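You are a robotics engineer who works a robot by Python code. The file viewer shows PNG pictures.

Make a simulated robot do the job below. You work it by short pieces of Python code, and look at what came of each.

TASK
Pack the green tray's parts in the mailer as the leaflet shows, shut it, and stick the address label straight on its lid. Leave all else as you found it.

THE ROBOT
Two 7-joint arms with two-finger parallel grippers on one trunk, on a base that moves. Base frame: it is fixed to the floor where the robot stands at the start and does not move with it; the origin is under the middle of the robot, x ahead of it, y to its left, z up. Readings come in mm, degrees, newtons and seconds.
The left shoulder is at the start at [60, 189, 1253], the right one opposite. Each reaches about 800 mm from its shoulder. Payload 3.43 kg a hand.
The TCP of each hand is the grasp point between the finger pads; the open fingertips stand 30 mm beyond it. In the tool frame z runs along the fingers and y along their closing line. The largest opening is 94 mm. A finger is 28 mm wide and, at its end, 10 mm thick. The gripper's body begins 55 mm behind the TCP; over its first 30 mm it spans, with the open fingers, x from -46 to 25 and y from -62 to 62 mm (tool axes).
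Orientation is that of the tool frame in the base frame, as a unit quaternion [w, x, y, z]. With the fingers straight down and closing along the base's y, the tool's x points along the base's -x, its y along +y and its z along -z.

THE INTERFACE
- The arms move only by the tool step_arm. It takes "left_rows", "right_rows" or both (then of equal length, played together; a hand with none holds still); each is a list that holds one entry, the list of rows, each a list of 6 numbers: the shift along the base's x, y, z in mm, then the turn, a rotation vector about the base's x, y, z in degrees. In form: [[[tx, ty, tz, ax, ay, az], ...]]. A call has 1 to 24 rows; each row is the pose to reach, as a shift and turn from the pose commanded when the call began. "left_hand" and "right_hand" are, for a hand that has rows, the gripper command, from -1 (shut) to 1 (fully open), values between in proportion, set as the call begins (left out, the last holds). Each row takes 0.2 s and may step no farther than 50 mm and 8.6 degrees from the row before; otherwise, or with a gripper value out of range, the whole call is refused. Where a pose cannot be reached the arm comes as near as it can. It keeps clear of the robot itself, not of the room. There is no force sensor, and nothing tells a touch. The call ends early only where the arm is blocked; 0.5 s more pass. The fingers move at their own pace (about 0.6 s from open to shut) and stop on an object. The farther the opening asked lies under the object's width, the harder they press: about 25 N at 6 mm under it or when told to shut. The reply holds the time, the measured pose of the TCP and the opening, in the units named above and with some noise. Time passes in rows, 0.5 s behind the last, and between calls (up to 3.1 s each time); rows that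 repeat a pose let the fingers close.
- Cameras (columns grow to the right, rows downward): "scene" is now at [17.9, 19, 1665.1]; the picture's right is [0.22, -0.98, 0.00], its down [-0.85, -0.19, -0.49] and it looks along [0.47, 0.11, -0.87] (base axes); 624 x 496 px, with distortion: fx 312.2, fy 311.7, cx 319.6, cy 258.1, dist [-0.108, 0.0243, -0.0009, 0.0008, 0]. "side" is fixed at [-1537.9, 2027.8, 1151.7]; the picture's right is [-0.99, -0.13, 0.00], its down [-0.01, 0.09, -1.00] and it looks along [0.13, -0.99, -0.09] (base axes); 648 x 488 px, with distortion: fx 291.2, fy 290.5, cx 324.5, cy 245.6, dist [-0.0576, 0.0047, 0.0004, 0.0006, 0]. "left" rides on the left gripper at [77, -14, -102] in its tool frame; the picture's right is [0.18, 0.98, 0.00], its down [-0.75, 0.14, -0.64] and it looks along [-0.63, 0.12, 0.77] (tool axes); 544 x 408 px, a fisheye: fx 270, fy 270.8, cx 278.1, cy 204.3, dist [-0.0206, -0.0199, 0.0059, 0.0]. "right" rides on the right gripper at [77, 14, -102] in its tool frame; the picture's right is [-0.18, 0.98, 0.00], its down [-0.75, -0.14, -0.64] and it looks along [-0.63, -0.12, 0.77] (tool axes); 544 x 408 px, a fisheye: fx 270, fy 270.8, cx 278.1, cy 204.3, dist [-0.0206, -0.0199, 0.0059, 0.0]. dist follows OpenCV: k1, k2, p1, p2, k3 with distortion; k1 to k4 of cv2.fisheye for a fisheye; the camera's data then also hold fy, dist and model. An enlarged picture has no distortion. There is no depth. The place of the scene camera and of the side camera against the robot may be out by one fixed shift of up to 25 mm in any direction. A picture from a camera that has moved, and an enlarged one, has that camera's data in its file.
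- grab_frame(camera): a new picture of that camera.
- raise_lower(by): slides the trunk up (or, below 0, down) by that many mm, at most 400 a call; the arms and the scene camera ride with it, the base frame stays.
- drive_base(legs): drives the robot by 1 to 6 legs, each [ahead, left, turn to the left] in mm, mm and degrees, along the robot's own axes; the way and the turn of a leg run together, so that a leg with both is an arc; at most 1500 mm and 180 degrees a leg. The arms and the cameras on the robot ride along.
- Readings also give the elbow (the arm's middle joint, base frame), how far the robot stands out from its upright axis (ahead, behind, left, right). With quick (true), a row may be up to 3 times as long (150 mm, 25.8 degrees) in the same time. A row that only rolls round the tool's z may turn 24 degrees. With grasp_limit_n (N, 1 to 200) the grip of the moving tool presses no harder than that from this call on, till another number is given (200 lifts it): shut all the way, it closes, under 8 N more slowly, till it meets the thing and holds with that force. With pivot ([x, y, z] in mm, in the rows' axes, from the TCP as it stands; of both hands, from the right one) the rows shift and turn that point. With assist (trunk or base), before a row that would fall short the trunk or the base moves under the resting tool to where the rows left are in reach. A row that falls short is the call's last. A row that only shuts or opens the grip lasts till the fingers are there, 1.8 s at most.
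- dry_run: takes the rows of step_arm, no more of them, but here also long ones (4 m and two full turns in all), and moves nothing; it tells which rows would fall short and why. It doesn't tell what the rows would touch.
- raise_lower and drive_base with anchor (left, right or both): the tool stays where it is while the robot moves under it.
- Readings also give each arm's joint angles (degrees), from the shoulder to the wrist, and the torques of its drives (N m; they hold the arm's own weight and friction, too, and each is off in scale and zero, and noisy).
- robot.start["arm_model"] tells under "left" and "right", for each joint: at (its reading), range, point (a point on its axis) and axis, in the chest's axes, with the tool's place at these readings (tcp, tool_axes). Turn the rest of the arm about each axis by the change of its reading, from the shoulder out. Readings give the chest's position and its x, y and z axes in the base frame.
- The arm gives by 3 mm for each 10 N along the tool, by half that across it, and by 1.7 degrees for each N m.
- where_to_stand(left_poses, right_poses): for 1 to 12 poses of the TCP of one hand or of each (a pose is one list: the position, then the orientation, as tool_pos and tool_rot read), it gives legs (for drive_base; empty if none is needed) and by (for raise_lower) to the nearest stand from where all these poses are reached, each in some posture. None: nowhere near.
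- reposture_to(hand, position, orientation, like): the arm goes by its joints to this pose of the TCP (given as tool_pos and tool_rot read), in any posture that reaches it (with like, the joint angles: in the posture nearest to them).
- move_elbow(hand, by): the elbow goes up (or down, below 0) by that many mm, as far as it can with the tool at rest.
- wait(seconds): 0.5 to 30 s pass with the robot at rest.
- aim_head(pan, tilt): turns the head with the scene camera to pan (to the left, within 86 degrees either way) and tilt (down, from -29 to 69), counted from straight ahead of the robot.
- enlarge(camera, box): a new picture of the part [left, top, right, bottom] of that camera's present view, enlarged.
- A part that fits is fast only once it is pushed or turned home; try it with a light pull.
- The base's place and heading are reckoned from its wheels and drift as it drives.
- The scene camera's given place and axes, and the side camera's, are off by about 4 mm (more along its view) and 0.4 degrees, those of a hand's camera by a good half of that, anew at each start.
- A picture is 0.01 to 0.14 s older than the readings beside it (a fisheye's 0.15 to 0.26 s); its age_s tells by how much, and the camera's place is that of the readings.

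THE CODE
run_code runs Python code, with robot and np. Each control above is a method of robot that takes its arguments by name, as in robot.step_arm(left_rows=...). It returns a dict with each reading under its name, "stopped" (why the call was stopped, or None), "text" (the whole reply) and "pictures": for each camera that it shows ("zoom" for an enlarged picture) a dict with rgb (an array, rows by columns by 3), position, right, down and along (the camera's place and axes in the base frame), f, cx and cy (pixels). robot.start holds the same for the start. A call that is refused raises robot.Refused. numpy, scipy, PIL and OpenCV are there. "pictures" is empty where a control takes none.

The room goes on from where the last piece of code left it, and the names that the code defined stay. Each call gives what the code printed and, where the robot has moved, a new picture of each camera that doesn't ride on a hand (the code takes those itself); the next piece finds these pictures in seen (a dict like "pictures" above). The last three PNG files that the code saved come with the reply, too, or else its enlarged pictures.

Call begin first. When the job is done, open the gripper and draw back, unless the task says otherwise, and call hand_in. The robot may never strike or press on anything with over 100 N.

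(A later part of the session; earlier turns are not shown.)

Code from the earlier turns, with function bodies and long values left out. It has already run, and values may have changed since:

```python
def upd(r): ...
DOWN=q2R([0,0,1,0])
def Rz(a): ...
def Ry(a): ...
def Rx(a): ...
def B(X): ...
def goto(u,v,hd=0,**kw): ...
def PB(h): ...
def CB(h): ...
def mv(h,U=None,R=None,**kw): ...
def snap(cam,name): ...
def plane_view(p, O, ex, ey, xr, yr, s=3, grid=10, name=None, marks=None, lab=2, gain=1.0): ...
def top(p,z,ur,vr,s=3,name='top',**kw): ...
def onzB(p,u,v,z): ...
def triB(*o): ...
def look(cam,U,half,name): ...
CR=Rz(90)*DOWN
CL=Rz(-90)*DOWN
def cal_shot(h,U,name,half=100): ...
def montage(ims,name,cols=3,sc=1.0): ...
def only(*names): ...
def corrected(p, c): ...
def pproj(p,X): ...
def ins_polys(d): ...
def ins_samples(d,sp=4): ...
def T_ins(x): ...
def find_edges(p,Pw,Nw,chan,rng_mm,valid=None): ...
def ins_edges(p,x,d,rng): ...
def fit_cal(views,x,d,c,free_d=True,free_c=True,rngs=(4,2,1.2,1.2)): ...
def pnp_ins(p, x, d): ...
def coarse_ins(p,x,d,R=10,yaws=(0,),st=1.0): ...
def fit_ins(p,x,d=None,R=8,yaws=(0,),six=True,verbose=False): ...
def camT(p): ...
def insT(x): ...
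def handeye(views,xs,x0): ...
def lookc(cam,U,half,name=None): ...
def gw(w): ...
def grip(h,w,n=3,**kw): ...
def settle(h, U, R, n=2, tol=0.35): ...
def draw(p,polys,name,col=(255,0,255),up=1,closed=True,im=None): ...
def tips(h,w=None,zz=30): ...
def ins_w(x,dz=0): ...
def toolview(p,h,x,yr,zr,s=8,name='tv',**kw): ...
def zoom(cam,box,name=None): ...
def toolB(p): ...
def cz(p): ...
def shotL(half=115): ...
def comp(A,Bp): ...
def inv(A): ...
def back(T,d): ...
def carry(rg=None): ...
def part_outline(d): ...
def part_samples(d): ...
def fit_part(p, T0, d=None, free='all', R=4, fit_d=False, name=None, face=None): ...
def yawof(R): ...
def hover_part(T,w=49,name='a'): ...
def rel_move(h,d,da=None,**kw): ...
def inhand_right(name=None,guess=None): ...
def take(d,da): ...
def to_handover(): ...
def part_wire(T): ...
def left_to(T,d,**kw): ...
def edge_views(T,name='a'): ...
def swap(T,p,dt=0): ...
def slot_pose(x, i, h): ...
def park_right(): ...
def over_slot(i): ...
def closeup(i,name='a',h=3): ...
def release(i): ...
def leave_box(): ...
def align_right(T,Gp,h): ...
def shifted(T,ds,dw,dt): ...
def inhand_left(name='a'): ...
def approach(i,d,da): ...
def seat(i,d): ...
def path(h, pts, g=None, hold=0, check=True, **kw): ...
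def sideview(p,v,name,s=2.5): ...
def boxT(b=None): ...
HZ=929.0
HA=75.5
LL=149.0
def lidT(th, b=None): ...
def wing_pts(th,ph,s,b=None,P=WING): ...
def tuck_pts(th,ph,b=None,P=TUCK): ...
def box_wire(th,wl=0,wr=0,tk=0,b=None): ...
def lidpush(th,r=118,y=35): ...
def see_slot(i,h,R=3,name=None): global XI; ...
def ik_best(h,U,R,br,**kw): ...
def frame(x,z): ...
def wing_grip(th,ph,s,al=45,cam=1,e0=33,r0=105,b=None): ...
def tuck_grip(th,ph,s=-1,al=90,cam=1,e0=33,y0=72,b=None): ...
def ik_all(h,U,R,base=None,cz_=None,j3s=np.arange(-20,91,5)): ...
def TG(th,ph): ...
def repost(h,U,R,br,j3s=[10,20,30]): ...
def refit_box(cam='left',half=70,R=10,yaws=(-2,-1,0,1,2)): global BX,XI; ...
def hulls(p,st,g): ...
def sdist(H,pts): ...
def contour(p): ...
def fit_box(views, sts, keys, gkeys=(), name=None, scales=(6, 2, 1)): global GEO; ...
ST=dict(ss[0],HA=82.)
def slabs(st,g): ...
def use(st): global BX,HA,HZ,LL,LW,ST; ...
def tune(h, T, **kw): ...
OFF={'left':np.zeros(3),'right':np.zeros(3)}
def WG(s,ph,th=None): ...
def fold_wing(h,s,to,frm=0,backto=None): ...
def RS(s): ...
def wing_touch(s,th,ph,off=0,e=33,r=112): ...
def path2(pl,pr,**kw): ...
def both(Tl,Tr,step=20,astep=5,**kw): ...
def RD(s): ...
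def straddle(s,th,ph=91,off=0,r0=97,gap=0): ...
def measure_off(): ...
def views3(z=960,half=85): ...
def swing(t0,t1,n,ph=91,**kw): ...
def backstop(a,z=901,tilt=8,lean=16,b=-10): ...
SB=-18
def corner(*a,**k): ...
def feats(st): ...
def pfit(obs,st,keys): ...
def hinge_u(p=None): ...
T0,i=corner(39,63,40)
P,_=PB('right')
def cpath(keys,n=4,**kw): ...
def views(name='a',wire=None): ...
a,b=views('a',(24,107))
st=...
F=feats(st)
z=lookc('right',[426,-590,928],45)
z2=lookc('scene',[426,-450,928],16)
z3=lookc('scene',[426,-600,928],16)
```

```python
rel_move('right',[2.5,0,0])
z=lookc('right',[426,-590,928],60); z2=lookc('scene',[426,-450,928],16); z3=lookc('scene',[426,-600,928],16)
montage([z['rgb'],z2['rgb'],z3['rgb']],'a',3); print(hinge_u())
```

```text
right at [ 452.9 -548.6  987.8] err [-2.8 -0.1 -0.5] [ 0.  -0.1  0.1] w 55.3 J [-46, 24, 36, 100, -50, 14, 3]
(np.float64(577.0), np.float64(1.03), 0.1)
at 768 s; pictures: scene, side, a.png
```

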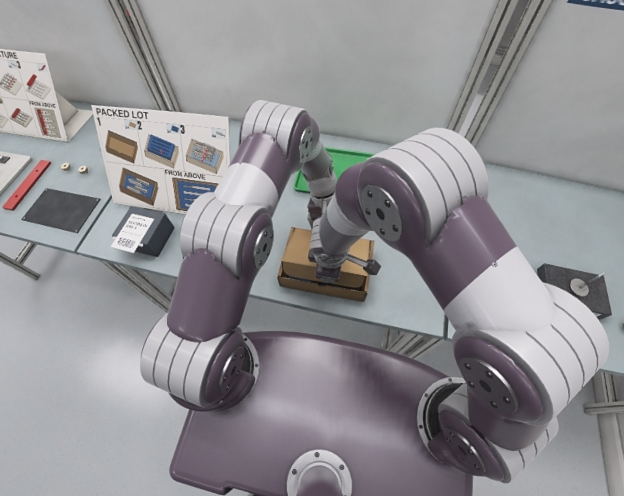

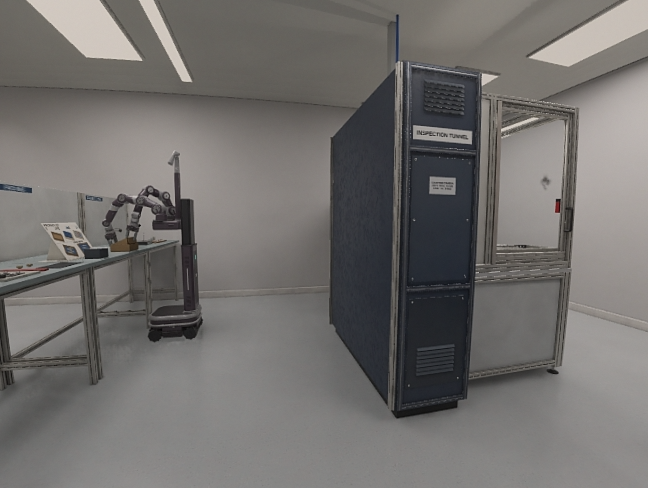

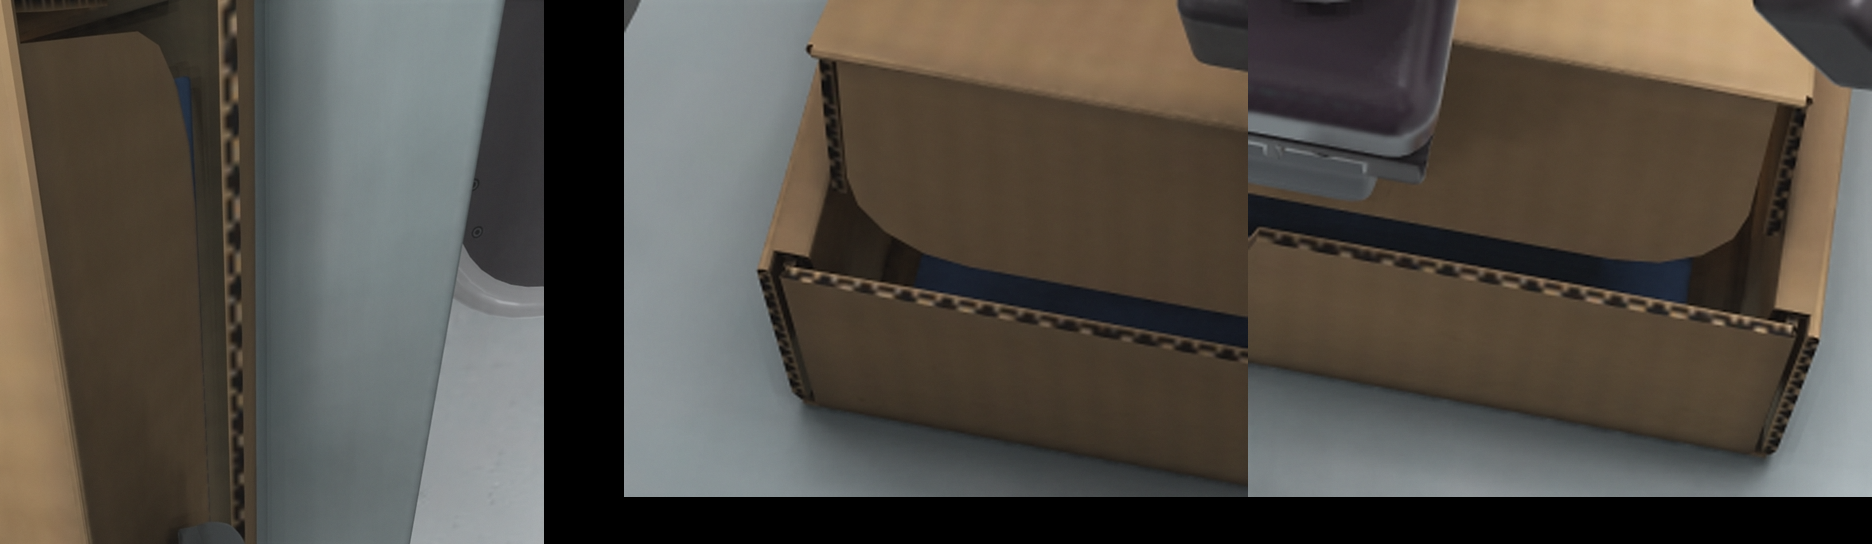

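```python
OFF['right']=OFF['right']+[2.0,0,0]
cpath([(24,107,34),(20,105,31),(15,98,26)])
a,b=views('a'); print(hinge_u())
```

```text
right at [ 447.  -547.7  974.6] err [-1.3  0.9  0.3] [ 0.2 -0.7  0.1] w 55.4 J [-47, 22, 43, 95, -56, 14, 10]
meas-target [2.  0.4 0.2]
(np.float64(577.0), np.float64(1.04), 0.1)
at 770 s; pictures: scene, side, a.png
```

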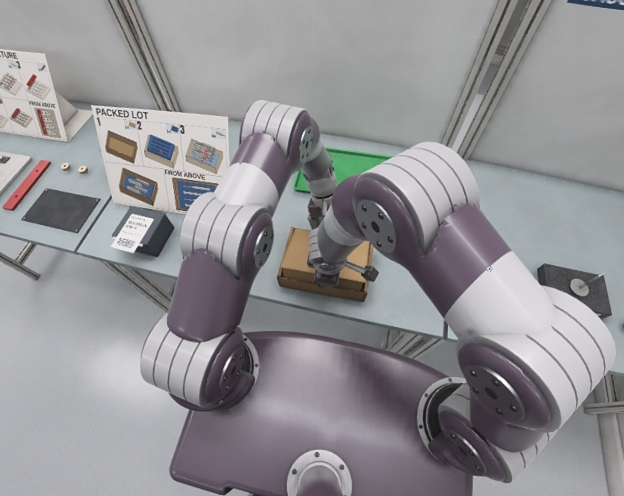

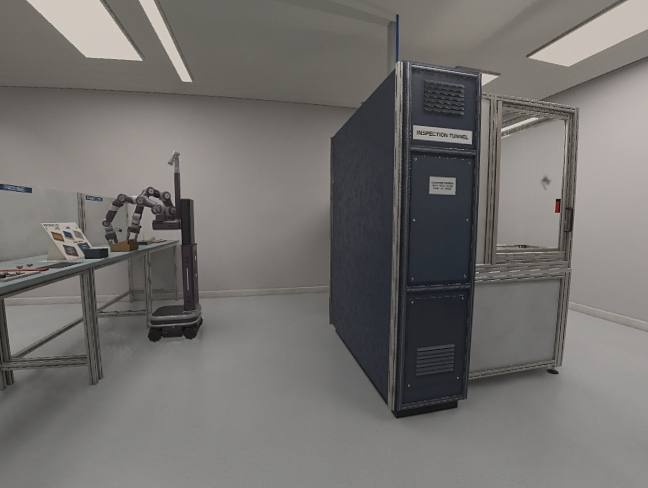

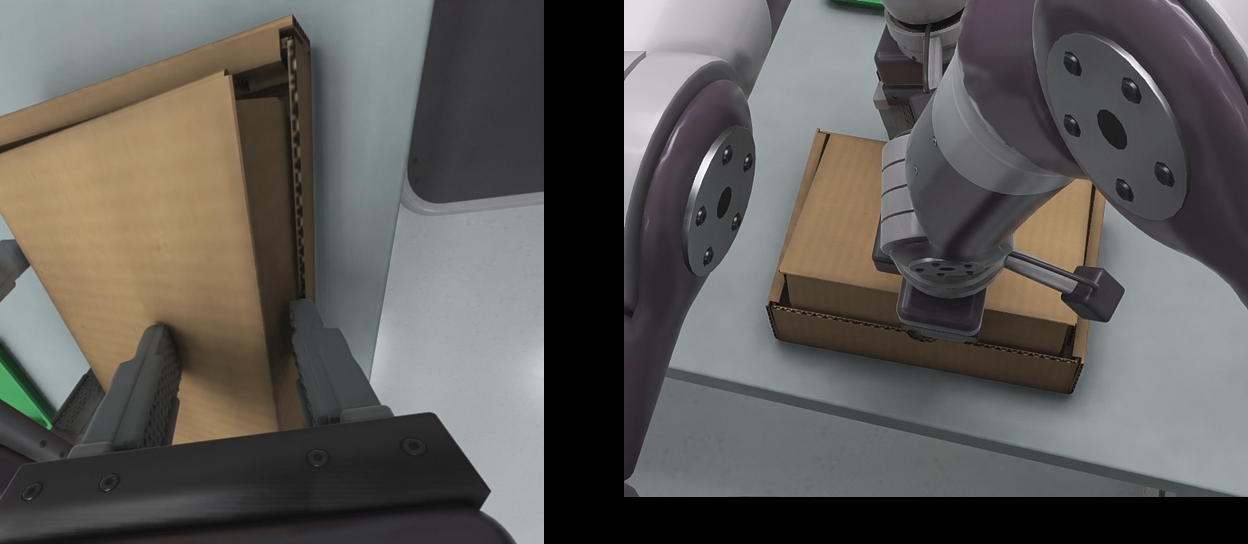

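```python
def lidpress(al,r,be,w=55.,dz=0):
    a=np.radians(al); d=np.array([-np.cos(a),np.sin(a)]); n=np.array([np.sin(a),np.cos(a)])
    P2=np.array([HA,HZ])+(LL-r)*d+1.5*n; c=np.array([np.cos(np.radians(be)),np.sin(np.radians(be))]); mid=P2-c*w/2
    R=Ry(-be)*CR
    return comp(boxT(),(np.array([mid[0],SB,mid[1]+dz])-R.apply([0,0,29.5]),R)),P2-c*w
_,i=corner(15,98,26); print(i)
keys=[(15,i['r'],i['be']),(11,47,11),(7,46,7)]
pts=[]
for k0,k1 in zip(keys[:-1],keys[1:]):
    for j in range(1,5):
        T,P1=lidpress(*(np.array(k0)+(np.array(k1)-np.array(k0))*j/4)); pts.append((T[0]+OFF['right'],T[1]))
print(P1)
path('right',pts); print(PB('right')[0]-T[0])
a,b=views('a'); print(hinge_u())
```

```text
{'be': np.float64(14.946761240848081), 'r': np.float64(49.79002793392699), 'P1': array([-74.87855974, 938.79778899]), 'P2': array([-21.73943515, 952.98346617]), 'tip': array([-77.04582082, 908.83860043])}
[-82.93909438 933.18840524]
right at [ 443.9 -547.3  966.4] err [-1.1  1.4  0.7] [ 0.2 -0.6  0.2] w 55.2 J [-44, 38, 18, 108, -28, 11, -20]
[2.18741557 0.8203275  0.58007634]
(np.float64(576.4), np.float64(0.93), 0.1)
at 772 s; pictures: scene, side, a.png
```

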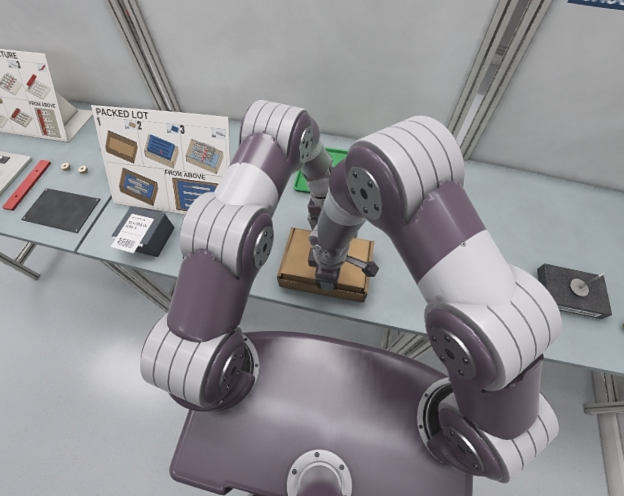

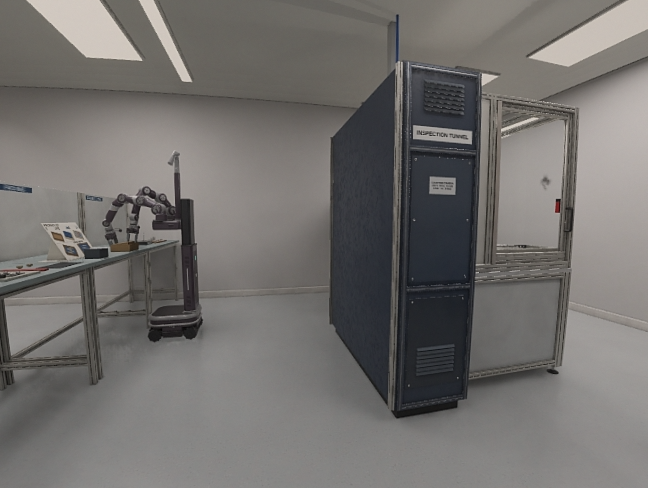

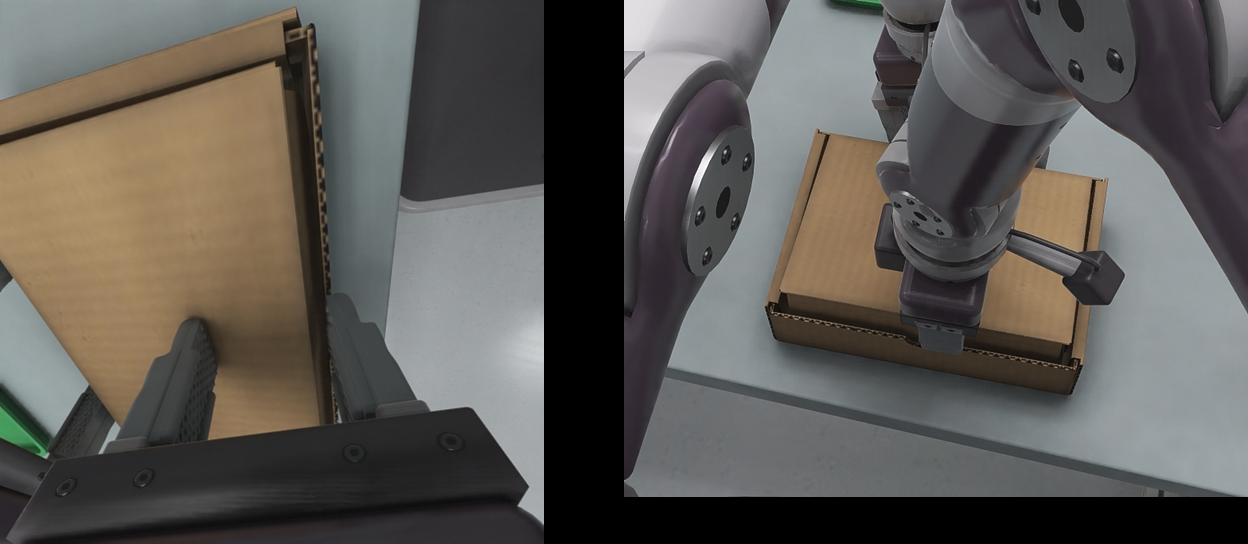

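```python
rel_move('left',[15,0,0])
rel_move('left',[5,20,70],step=25)
mv('left',[610,-400,1000],Rx(-15)*Rz(-30)*DOWN,step=30,astep=8)
mv('left',[500,-320,1010],Rx(-30)*CL,step=30,astep=8)
c=lookc('left',[480,-500,925],130); a=lookc('right',[440,-570,940],150)
montage([c['rgb'],a['rgb']],'a',2)
```

```text
left at [ 612.8 -530.7  925.9] err [0.8 0.8 0.6] [0.2 0.2 0.3] w 94.0 J [-7, 64, 6, 76, 25, 43, -13]
left at [ 617.5 -511.9  995.3] err [ 0.6 -0.4  0. ] [0.2 0.2 0.3] w 94.0 J [-4, 56, 5, 80, 22, 49, -12]
left at [ 611.5 -400.6 1000.4] err [ 1.5 -0.6  0.4] [-0.1  0.2  0.2] w 94.0 J [9, 48, 10, 86, 23, 41, -57]
left at [ 500.1 -320.6 1009.6] err [ 0.1 -0.6 -0.4] [-0.   0.1  0.2] w 94.0 J [30, 36, 23, 96, 36, 48, -150]
at 778 s; pictures: scene, side, a.png
```

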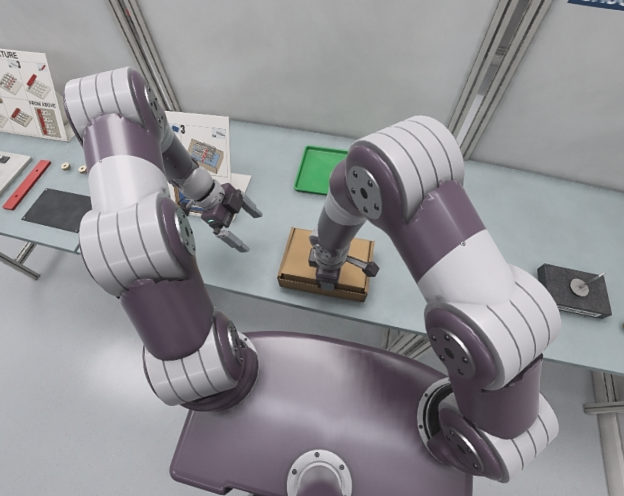

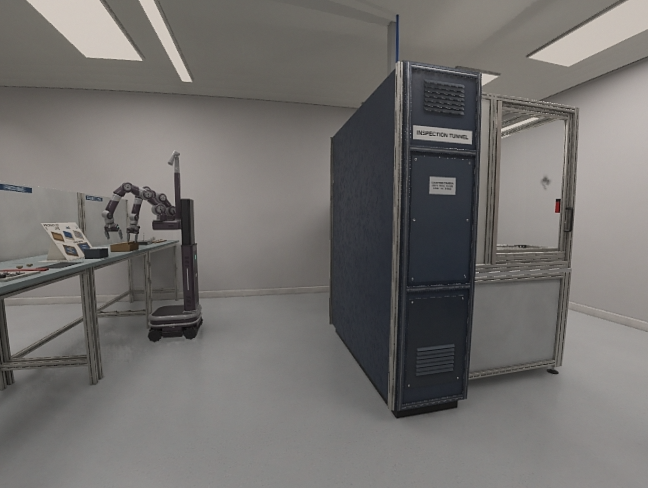

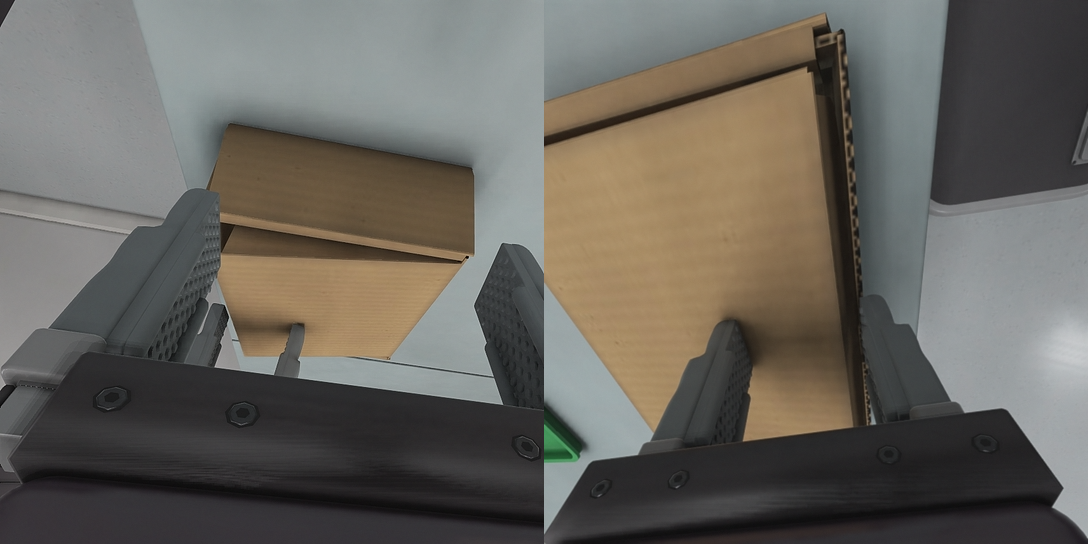

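```python
rel_move('left',[-45,0,0],step=25)
keys=[(7,46,7),(3.5,46,1.5),(0,46,-4)]
pts=[]
for k0,k1 in zip(keys[:-1],keys[1:]):
    for j in range(1,5):
        T,P1=lidpress(*(np.array(k0)+(np.array(k1)-np.array(k0))*j/4)); pts.append((T[0]+OFF['right'],T[1]))
print(P1)
path('right',pts); print(PB('right')[0]-T[0])
c=lookc('left',[470,-480,915],110); a=lookc('right',[440,-570,930],150); b=lookc('scene',[480,-530,920],60)
montage([c['rgb'],a['rgb'],b['rgb']],'a',3)
```

```text
left at [ 455.  -320.5 1010.8] err [ 0.  -0.5  0.8] [-0.2 -0.   0.6] w 94.0 J [34, 30, 27, 103, 37, 44, -156]
[-84.16602596 931.17997663]
right at [ 447.7 -547.   958.8] err [-1.8  1.6  0.2] [ 0.2 -0.4  0. ] w 54.2 J [-39, 47, 9, 104, 7, 22, -58]
[1.46024485 1.04711202 0.11018691]
at 780 s; pictures: scene, side, a.png
```

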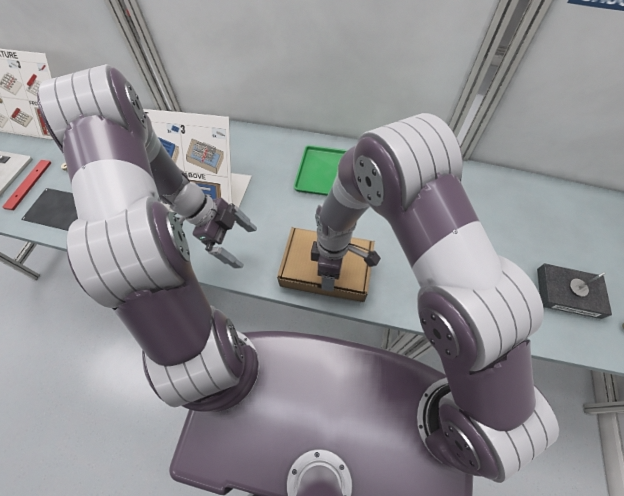

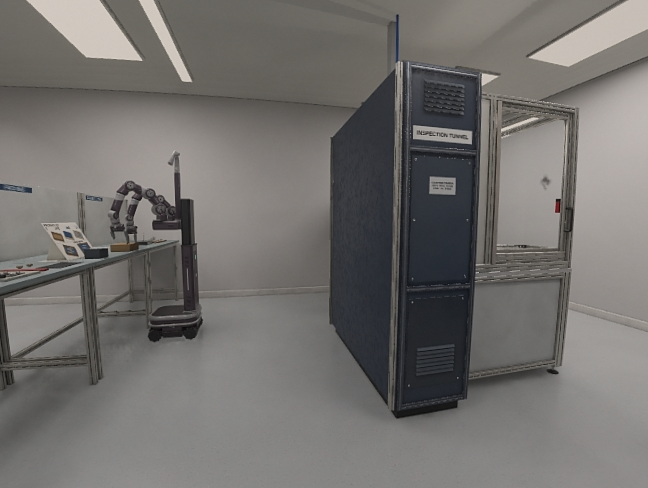

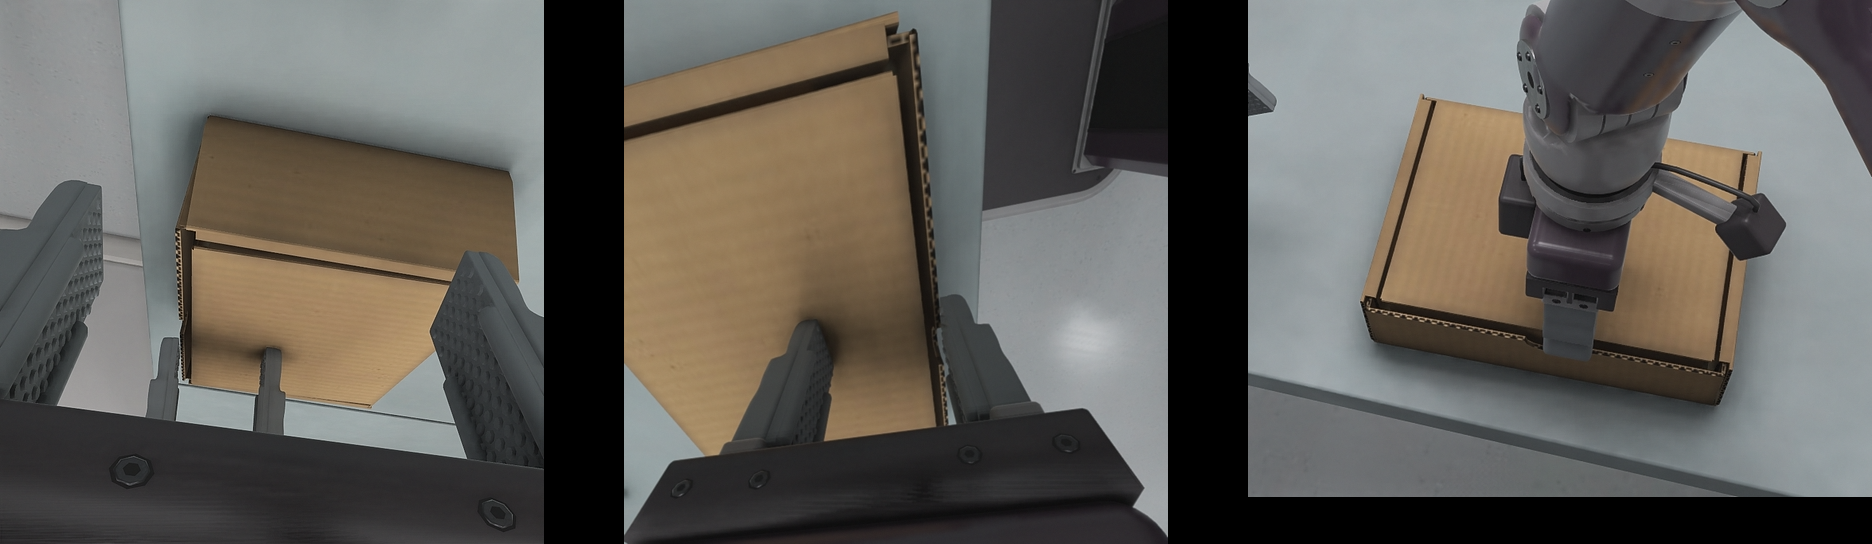

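```python
def avgP(h,n=4):
    o=[]
    for k in range(n):
        upd(robot.wait(seconds=0.5)); o.append(PB(h)[0])
    return np.mean(o,0)
ims=[]
print(avgP('right')-CB('right')[0])
for k in range(2):
    rel_move('right',[0,0,-2]); print(avgP('right')-CB('right')[0])
    ims.append(lookc('left',[440,-430,915],45)['rgb']); ims.append(lookc('right',[440,-620,925],70)['rgb'])
montage(ims,'a',2)
```

```text
[-1.82045535  1.6060707   0.11238823]
right at [ 448.1 -547.4  957.1] err [-1.4  1.2  0.5] [ 0.2 -0.5  0. ] w 54.6 J [-40, 47, 9, 104, 6, 22, -57]
[-1.38481105  1.34109137  0.41238823]
right at [ 448.3 -547.   954.5] err [-1.2  1.6 -0.1] [ 0.2 -0.5 -0.1] w 54.2 J [-40, 47, 10, 104, 6, 22, -57]
[-1.19678625  1.56530482  0.01238823]
at 787 s; pictures: scene, side, a.png
```

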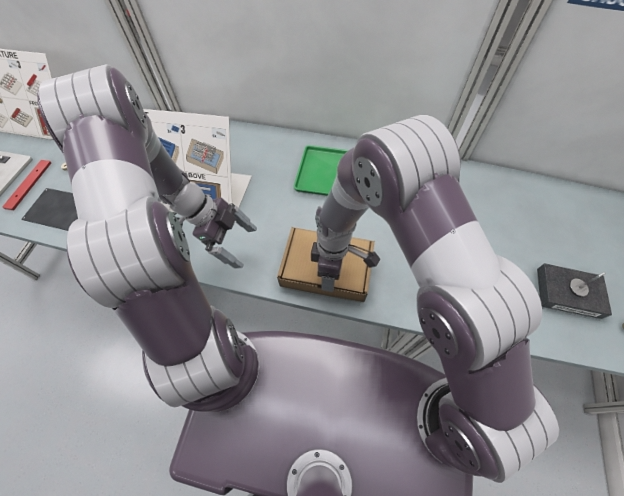

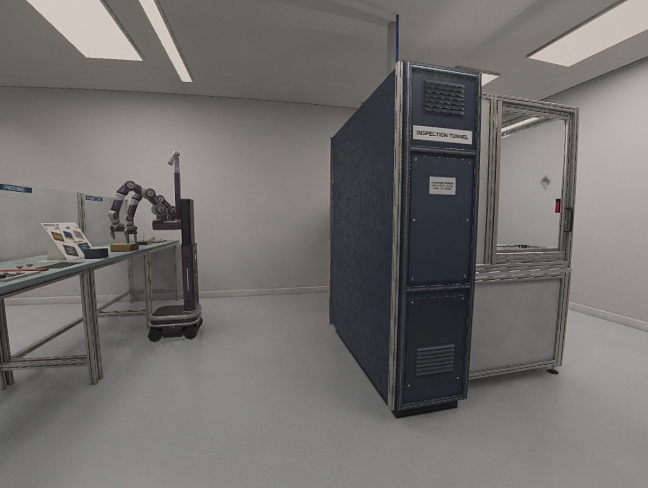

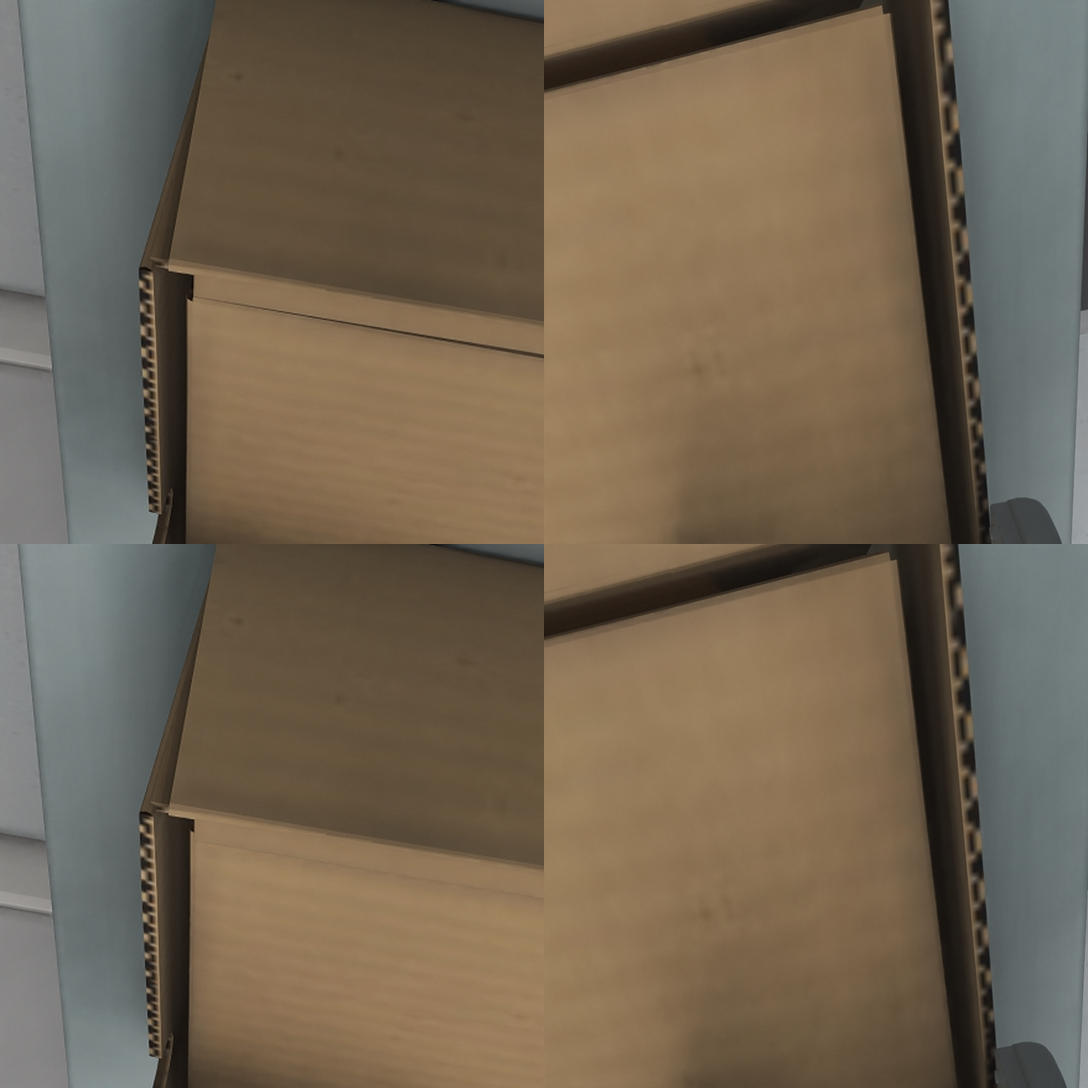

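```python
upd(robot.wait(seconds=20))
rel_move('right',[0,0,25],step=3)
ims=[lookc('left',[470,-480,915],110)['rgb'],lookc('left',[440,-430,915],45)['rgb']]
upd(robot.wait(seconds=10))
ims+=[lookc('left',[470,-480,915],110)['rgb'],lookc('left',[440,-430,915],45)['rgb']]
montage(ims,'a',2)
```

```text
right at [ 448.7 -546.2  978.8] err [-0.8  2.4 -0.8] [ 0.1 -0.3  0. ] w 54.7 J [-40, 44, 9, 106, 6, 25, -57]
at 820 s; pictures: scene, side, a.png
```

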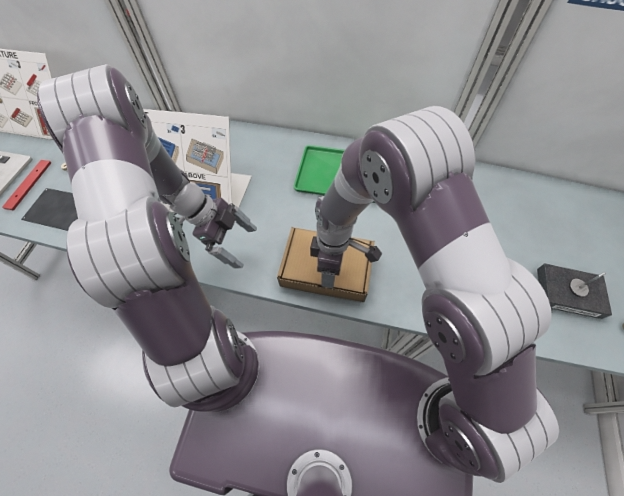

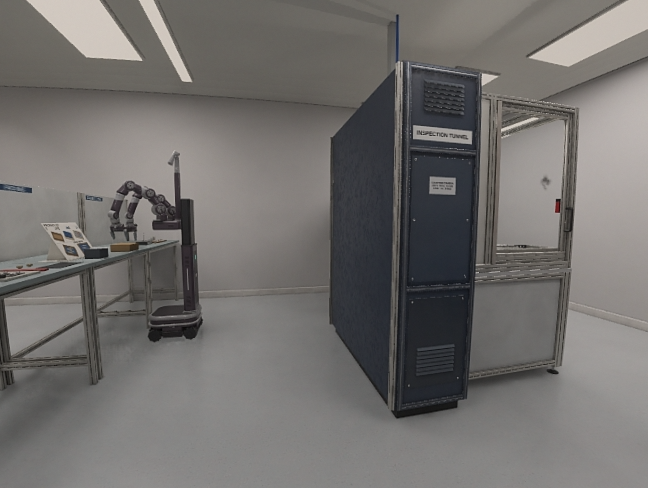

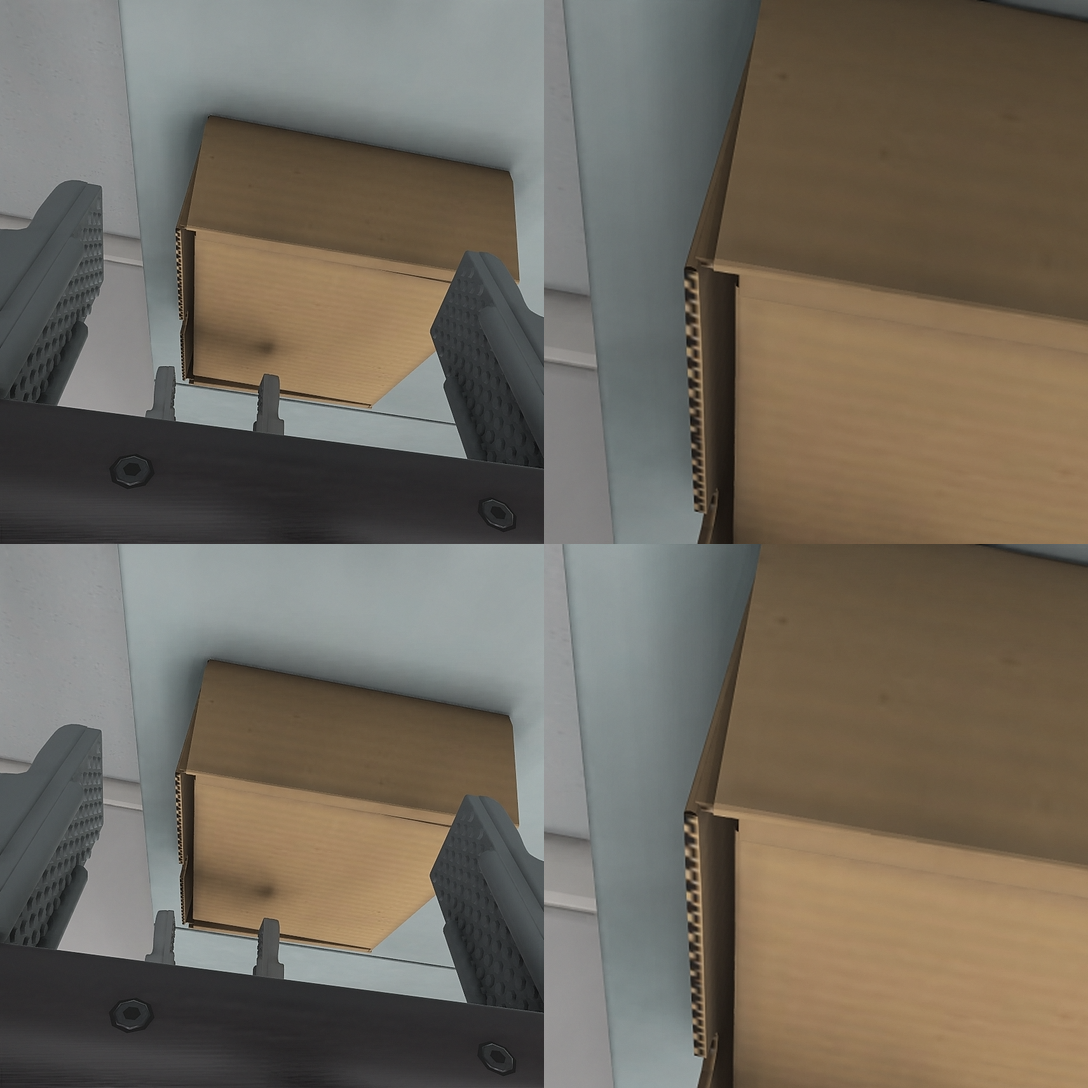

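```python
rel_move('right',[-10,0,20],step=20)
def frontpush(u,z=914,tilt=8):
    R=Rz(0.5)*Ry(-tilt)*DOWN
    return (np.array([u,-529,z])-R.apply([-13,0,27]),R)
T=frontpush(400); mv('right',T[0]+[0,0,55],T[1],g=1,step=25,astep=10)
mv('right',T[0],T[1],step=20); tune('right',T)
ims=[lookc('left',[470,-480,915],110)['rgb'],lookc('scene',[480,-530,920],60)['rgb']]
montage(ims,'a',2)
```

```text
right at [ 438.  -547.3  999.7] err [-1.5  1.3  0.1] [ 0.1 -0.3  0. ] w 54.7 J [-40, 40, 8, 108, 6, 26, -56]
Traceback (most recent call last):
  File "code127", line 5, in <module>
    T=frontpush(400); mv('right',T[0]+[0,0,55],T[1],g=1,step=25,astep=10)
                      ~~^^^^^^^^^^^^^^^^^^^^^^^^^^^^^^^^^^^^^^^^^^^^^^^^^
  File "code10", line 24, in mv
    r=move(h,P,RR,quiet=True,**kw)
  File "code3", line 65, in move
    r=upd(robot.step_arm(**a,**kw))
          ~~~~~~~~~~~~~~^^^^^^^^^^
Refused: row 1 steps farther than a row can; nothing moved
at 820 s; pictures: scene, side
```

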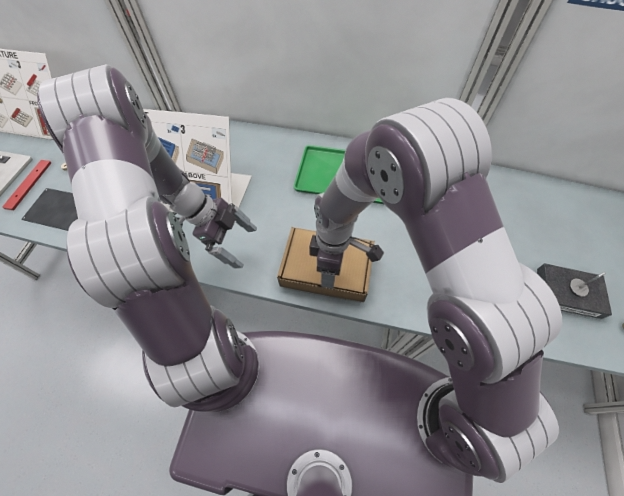

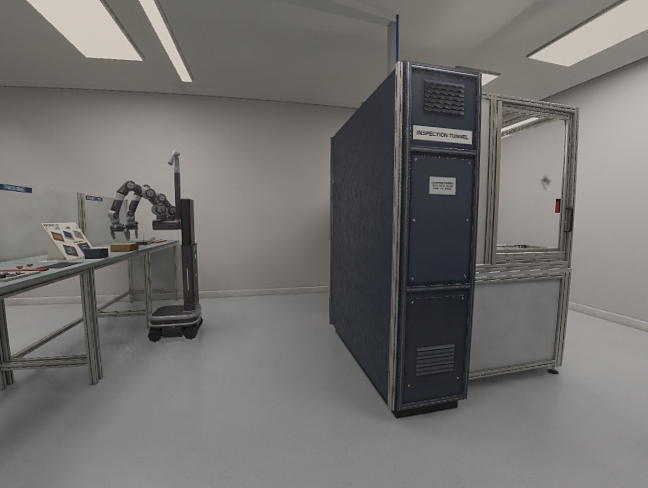

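```python
goto(45,-611,anchor='both')
T=frontpush(400); mv('right',T[0]+[0,0,55],T[1],g=1,step=25,astep=8)
mv('right',T[0],T[1],step=20); tune('right',T)
c=lookc('left',[470,-480,915],110); b=lookc('scene',[480,-530,920],60); a=lookc('right',[430,-530,915],160)
montage([c['rgb'],b['rgb'],a['rgb']],'a',3)
```

```text
base [  49.5 -610.5    0.1] stopped None out [473.0, 257.0, 451.0, 279.0]
right at [ 382.  -529.6  993.4] err [-1.4 -0.4 -0.5] [-0.2 -0.2  0.2] w 93.5 J [-47, 34, 17, 108, -23, 16, 69]
right at [ 383.5 -529.   937.7] err [ 0.1  0.2 -1.2] [-0.2 -0.   0.3] w 93.5 J [-47, 40, 25, 100, -34, 11, 80]
right at [ 382.6 -529.9  940.7] err [-0.6 -0.6  0.5] [-0.2 -0.1  0.3] w 93.5 J [-47, 40, 25, 101, -34, 11, 80]
at 827 s; pictures: scene, side, a.png
```

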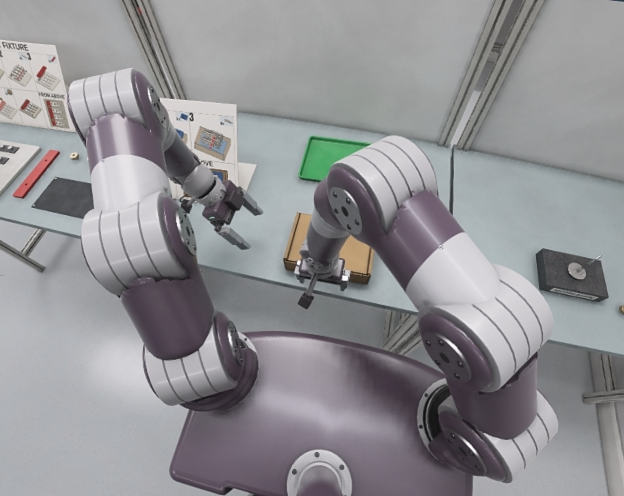

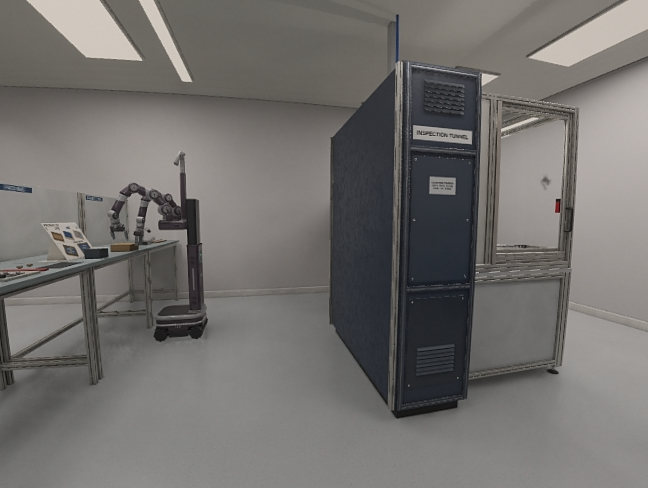

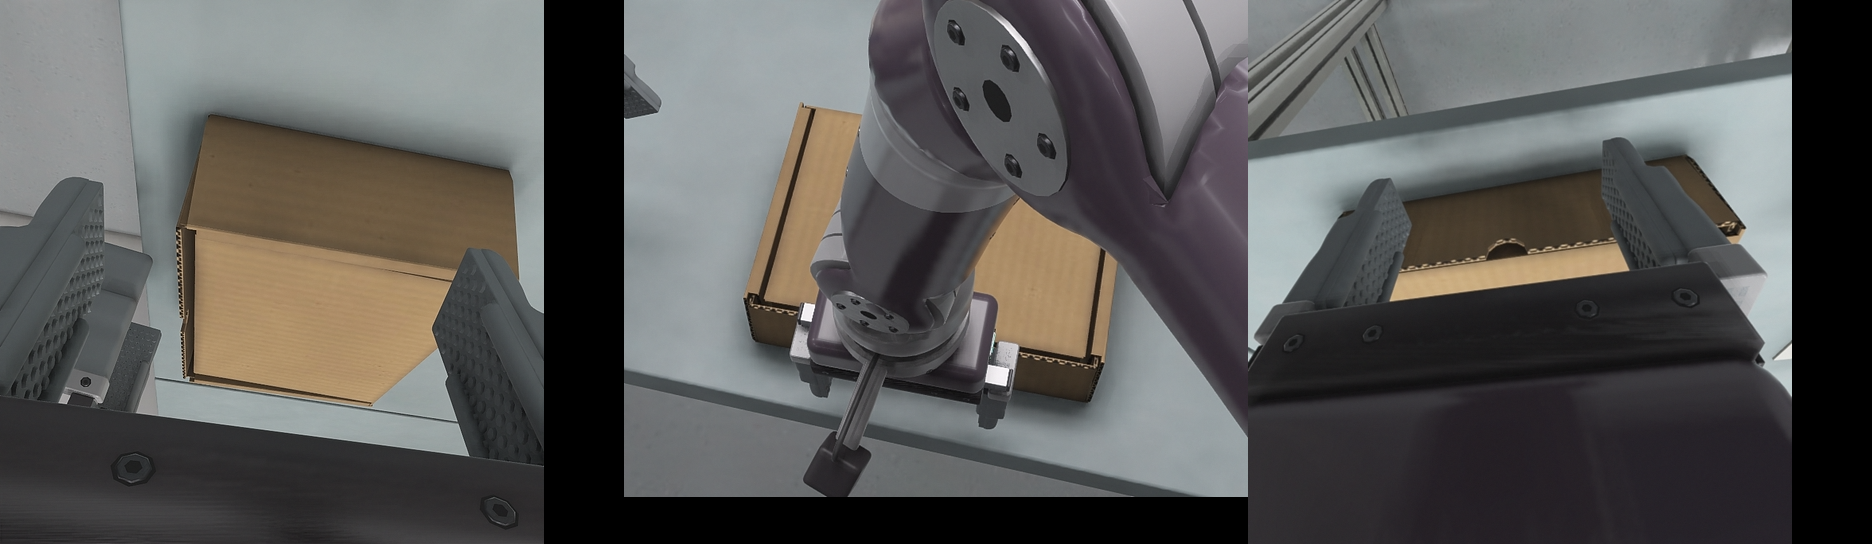

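```python
rel_move('right',[15,0,0],step=8)
rel_move('right',[34,0.3,0],step=3)
c1=lookc('left',[490,-480,915],110)
rel_move('right',[-20,0,0],step=5)
rel_move('right',[0,-60,90],step=25)
c=lookc('left',[490,-480,915],110); b=lookc('scene',[520,-530,920],60)
montage([c1['rgb'],c['rgb'],b['rgb']],'a',3)
```

```text
right at [ 397.9 -530.6  940.2] err [-0.3 -1.3  0. ] [-0.2 -0.   0.3] w 93.5 J [-46, 42, 22, 101, -30, 12, 74]
right at [ 430.7 -529.7  940.2] err [-1.5 -0.6  0. ] [-0.2  0.1  0.3] w 93.5 J [-42, 47, 16, 98, -22, 15, 62]
right at [ 409.5 -530.6  941.4] err [-2.7 -1.5  1.2] [-0.2 -0.1  0.3] w 93.5 J [-44, 44, 20, 99, -27, 13, 69]
right at [ 411.5 -590.4 1030.8] err [-0.8 -1.4  0.6] [-0.1 -0.   0.3] w 93.5 J [-37, 28, 15, 115, -17, 16, 53]
at 833 s; pictures: scene, side, a.png
```

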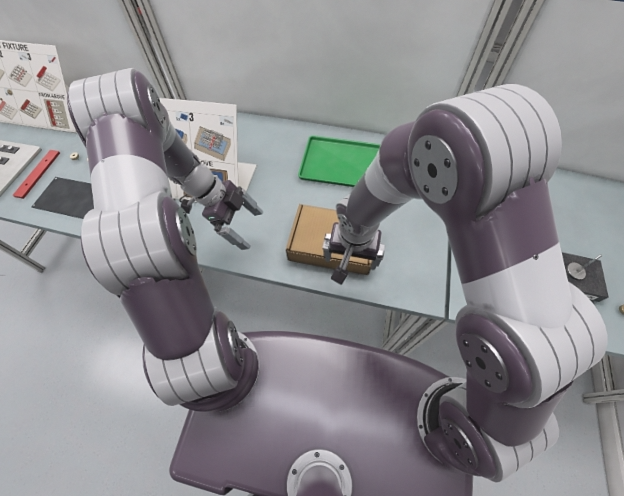

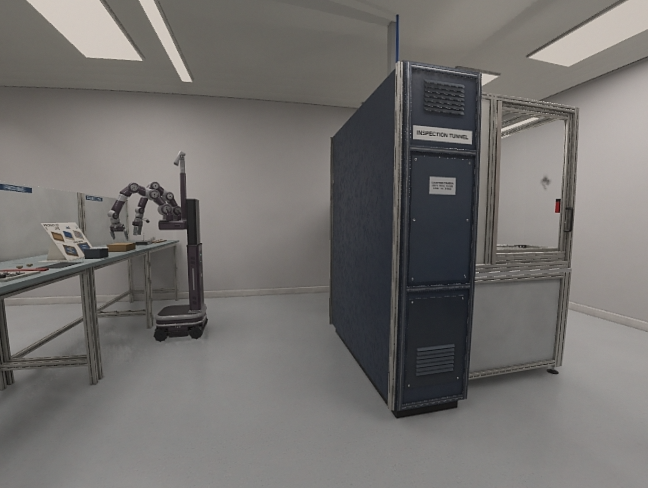

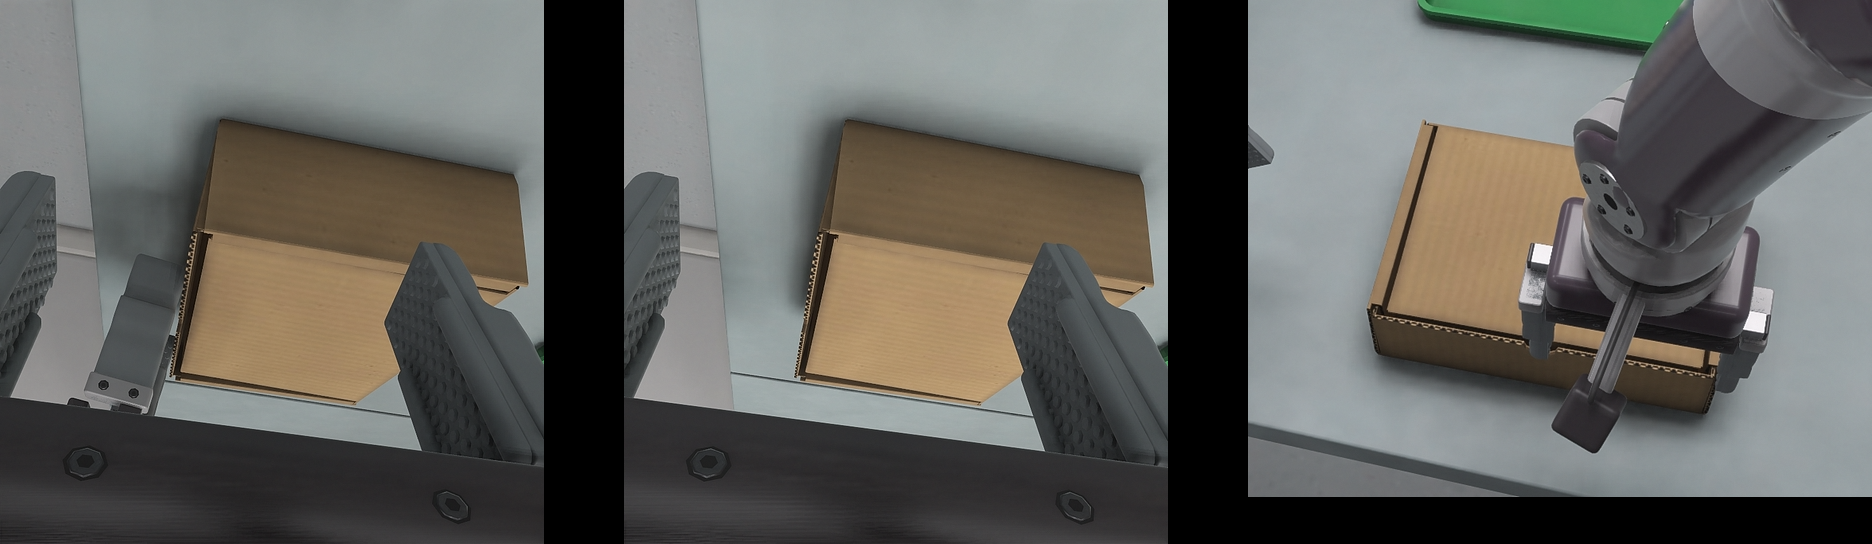

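```python
goto(95,-611,anchor='both')
c=lookc('left',[520,-480,915],120); b=lookc('scene',[520,-530,920],60)
s5,_=fit_box([(c,0),(b,0)],[dict(ST,u=527,th=-91,tk=88,HA=75)],['u','v','yaw'],name='a')
use(s5[0])
```

```text
base [  94.4 -607.3    0.2] stopped None out [427.0, 260.0, 450.0, 280.0]
{'u': 528.2, 'v': -528.8, 'yaw': 0.4, 'th': -91.0, 'wl': 89.0, 'wr': 89.0, 'tk': 88.0, 'HA': 75.0}
med px 1.78 {}
at 835 s; pictures: scene, side, a.png
```

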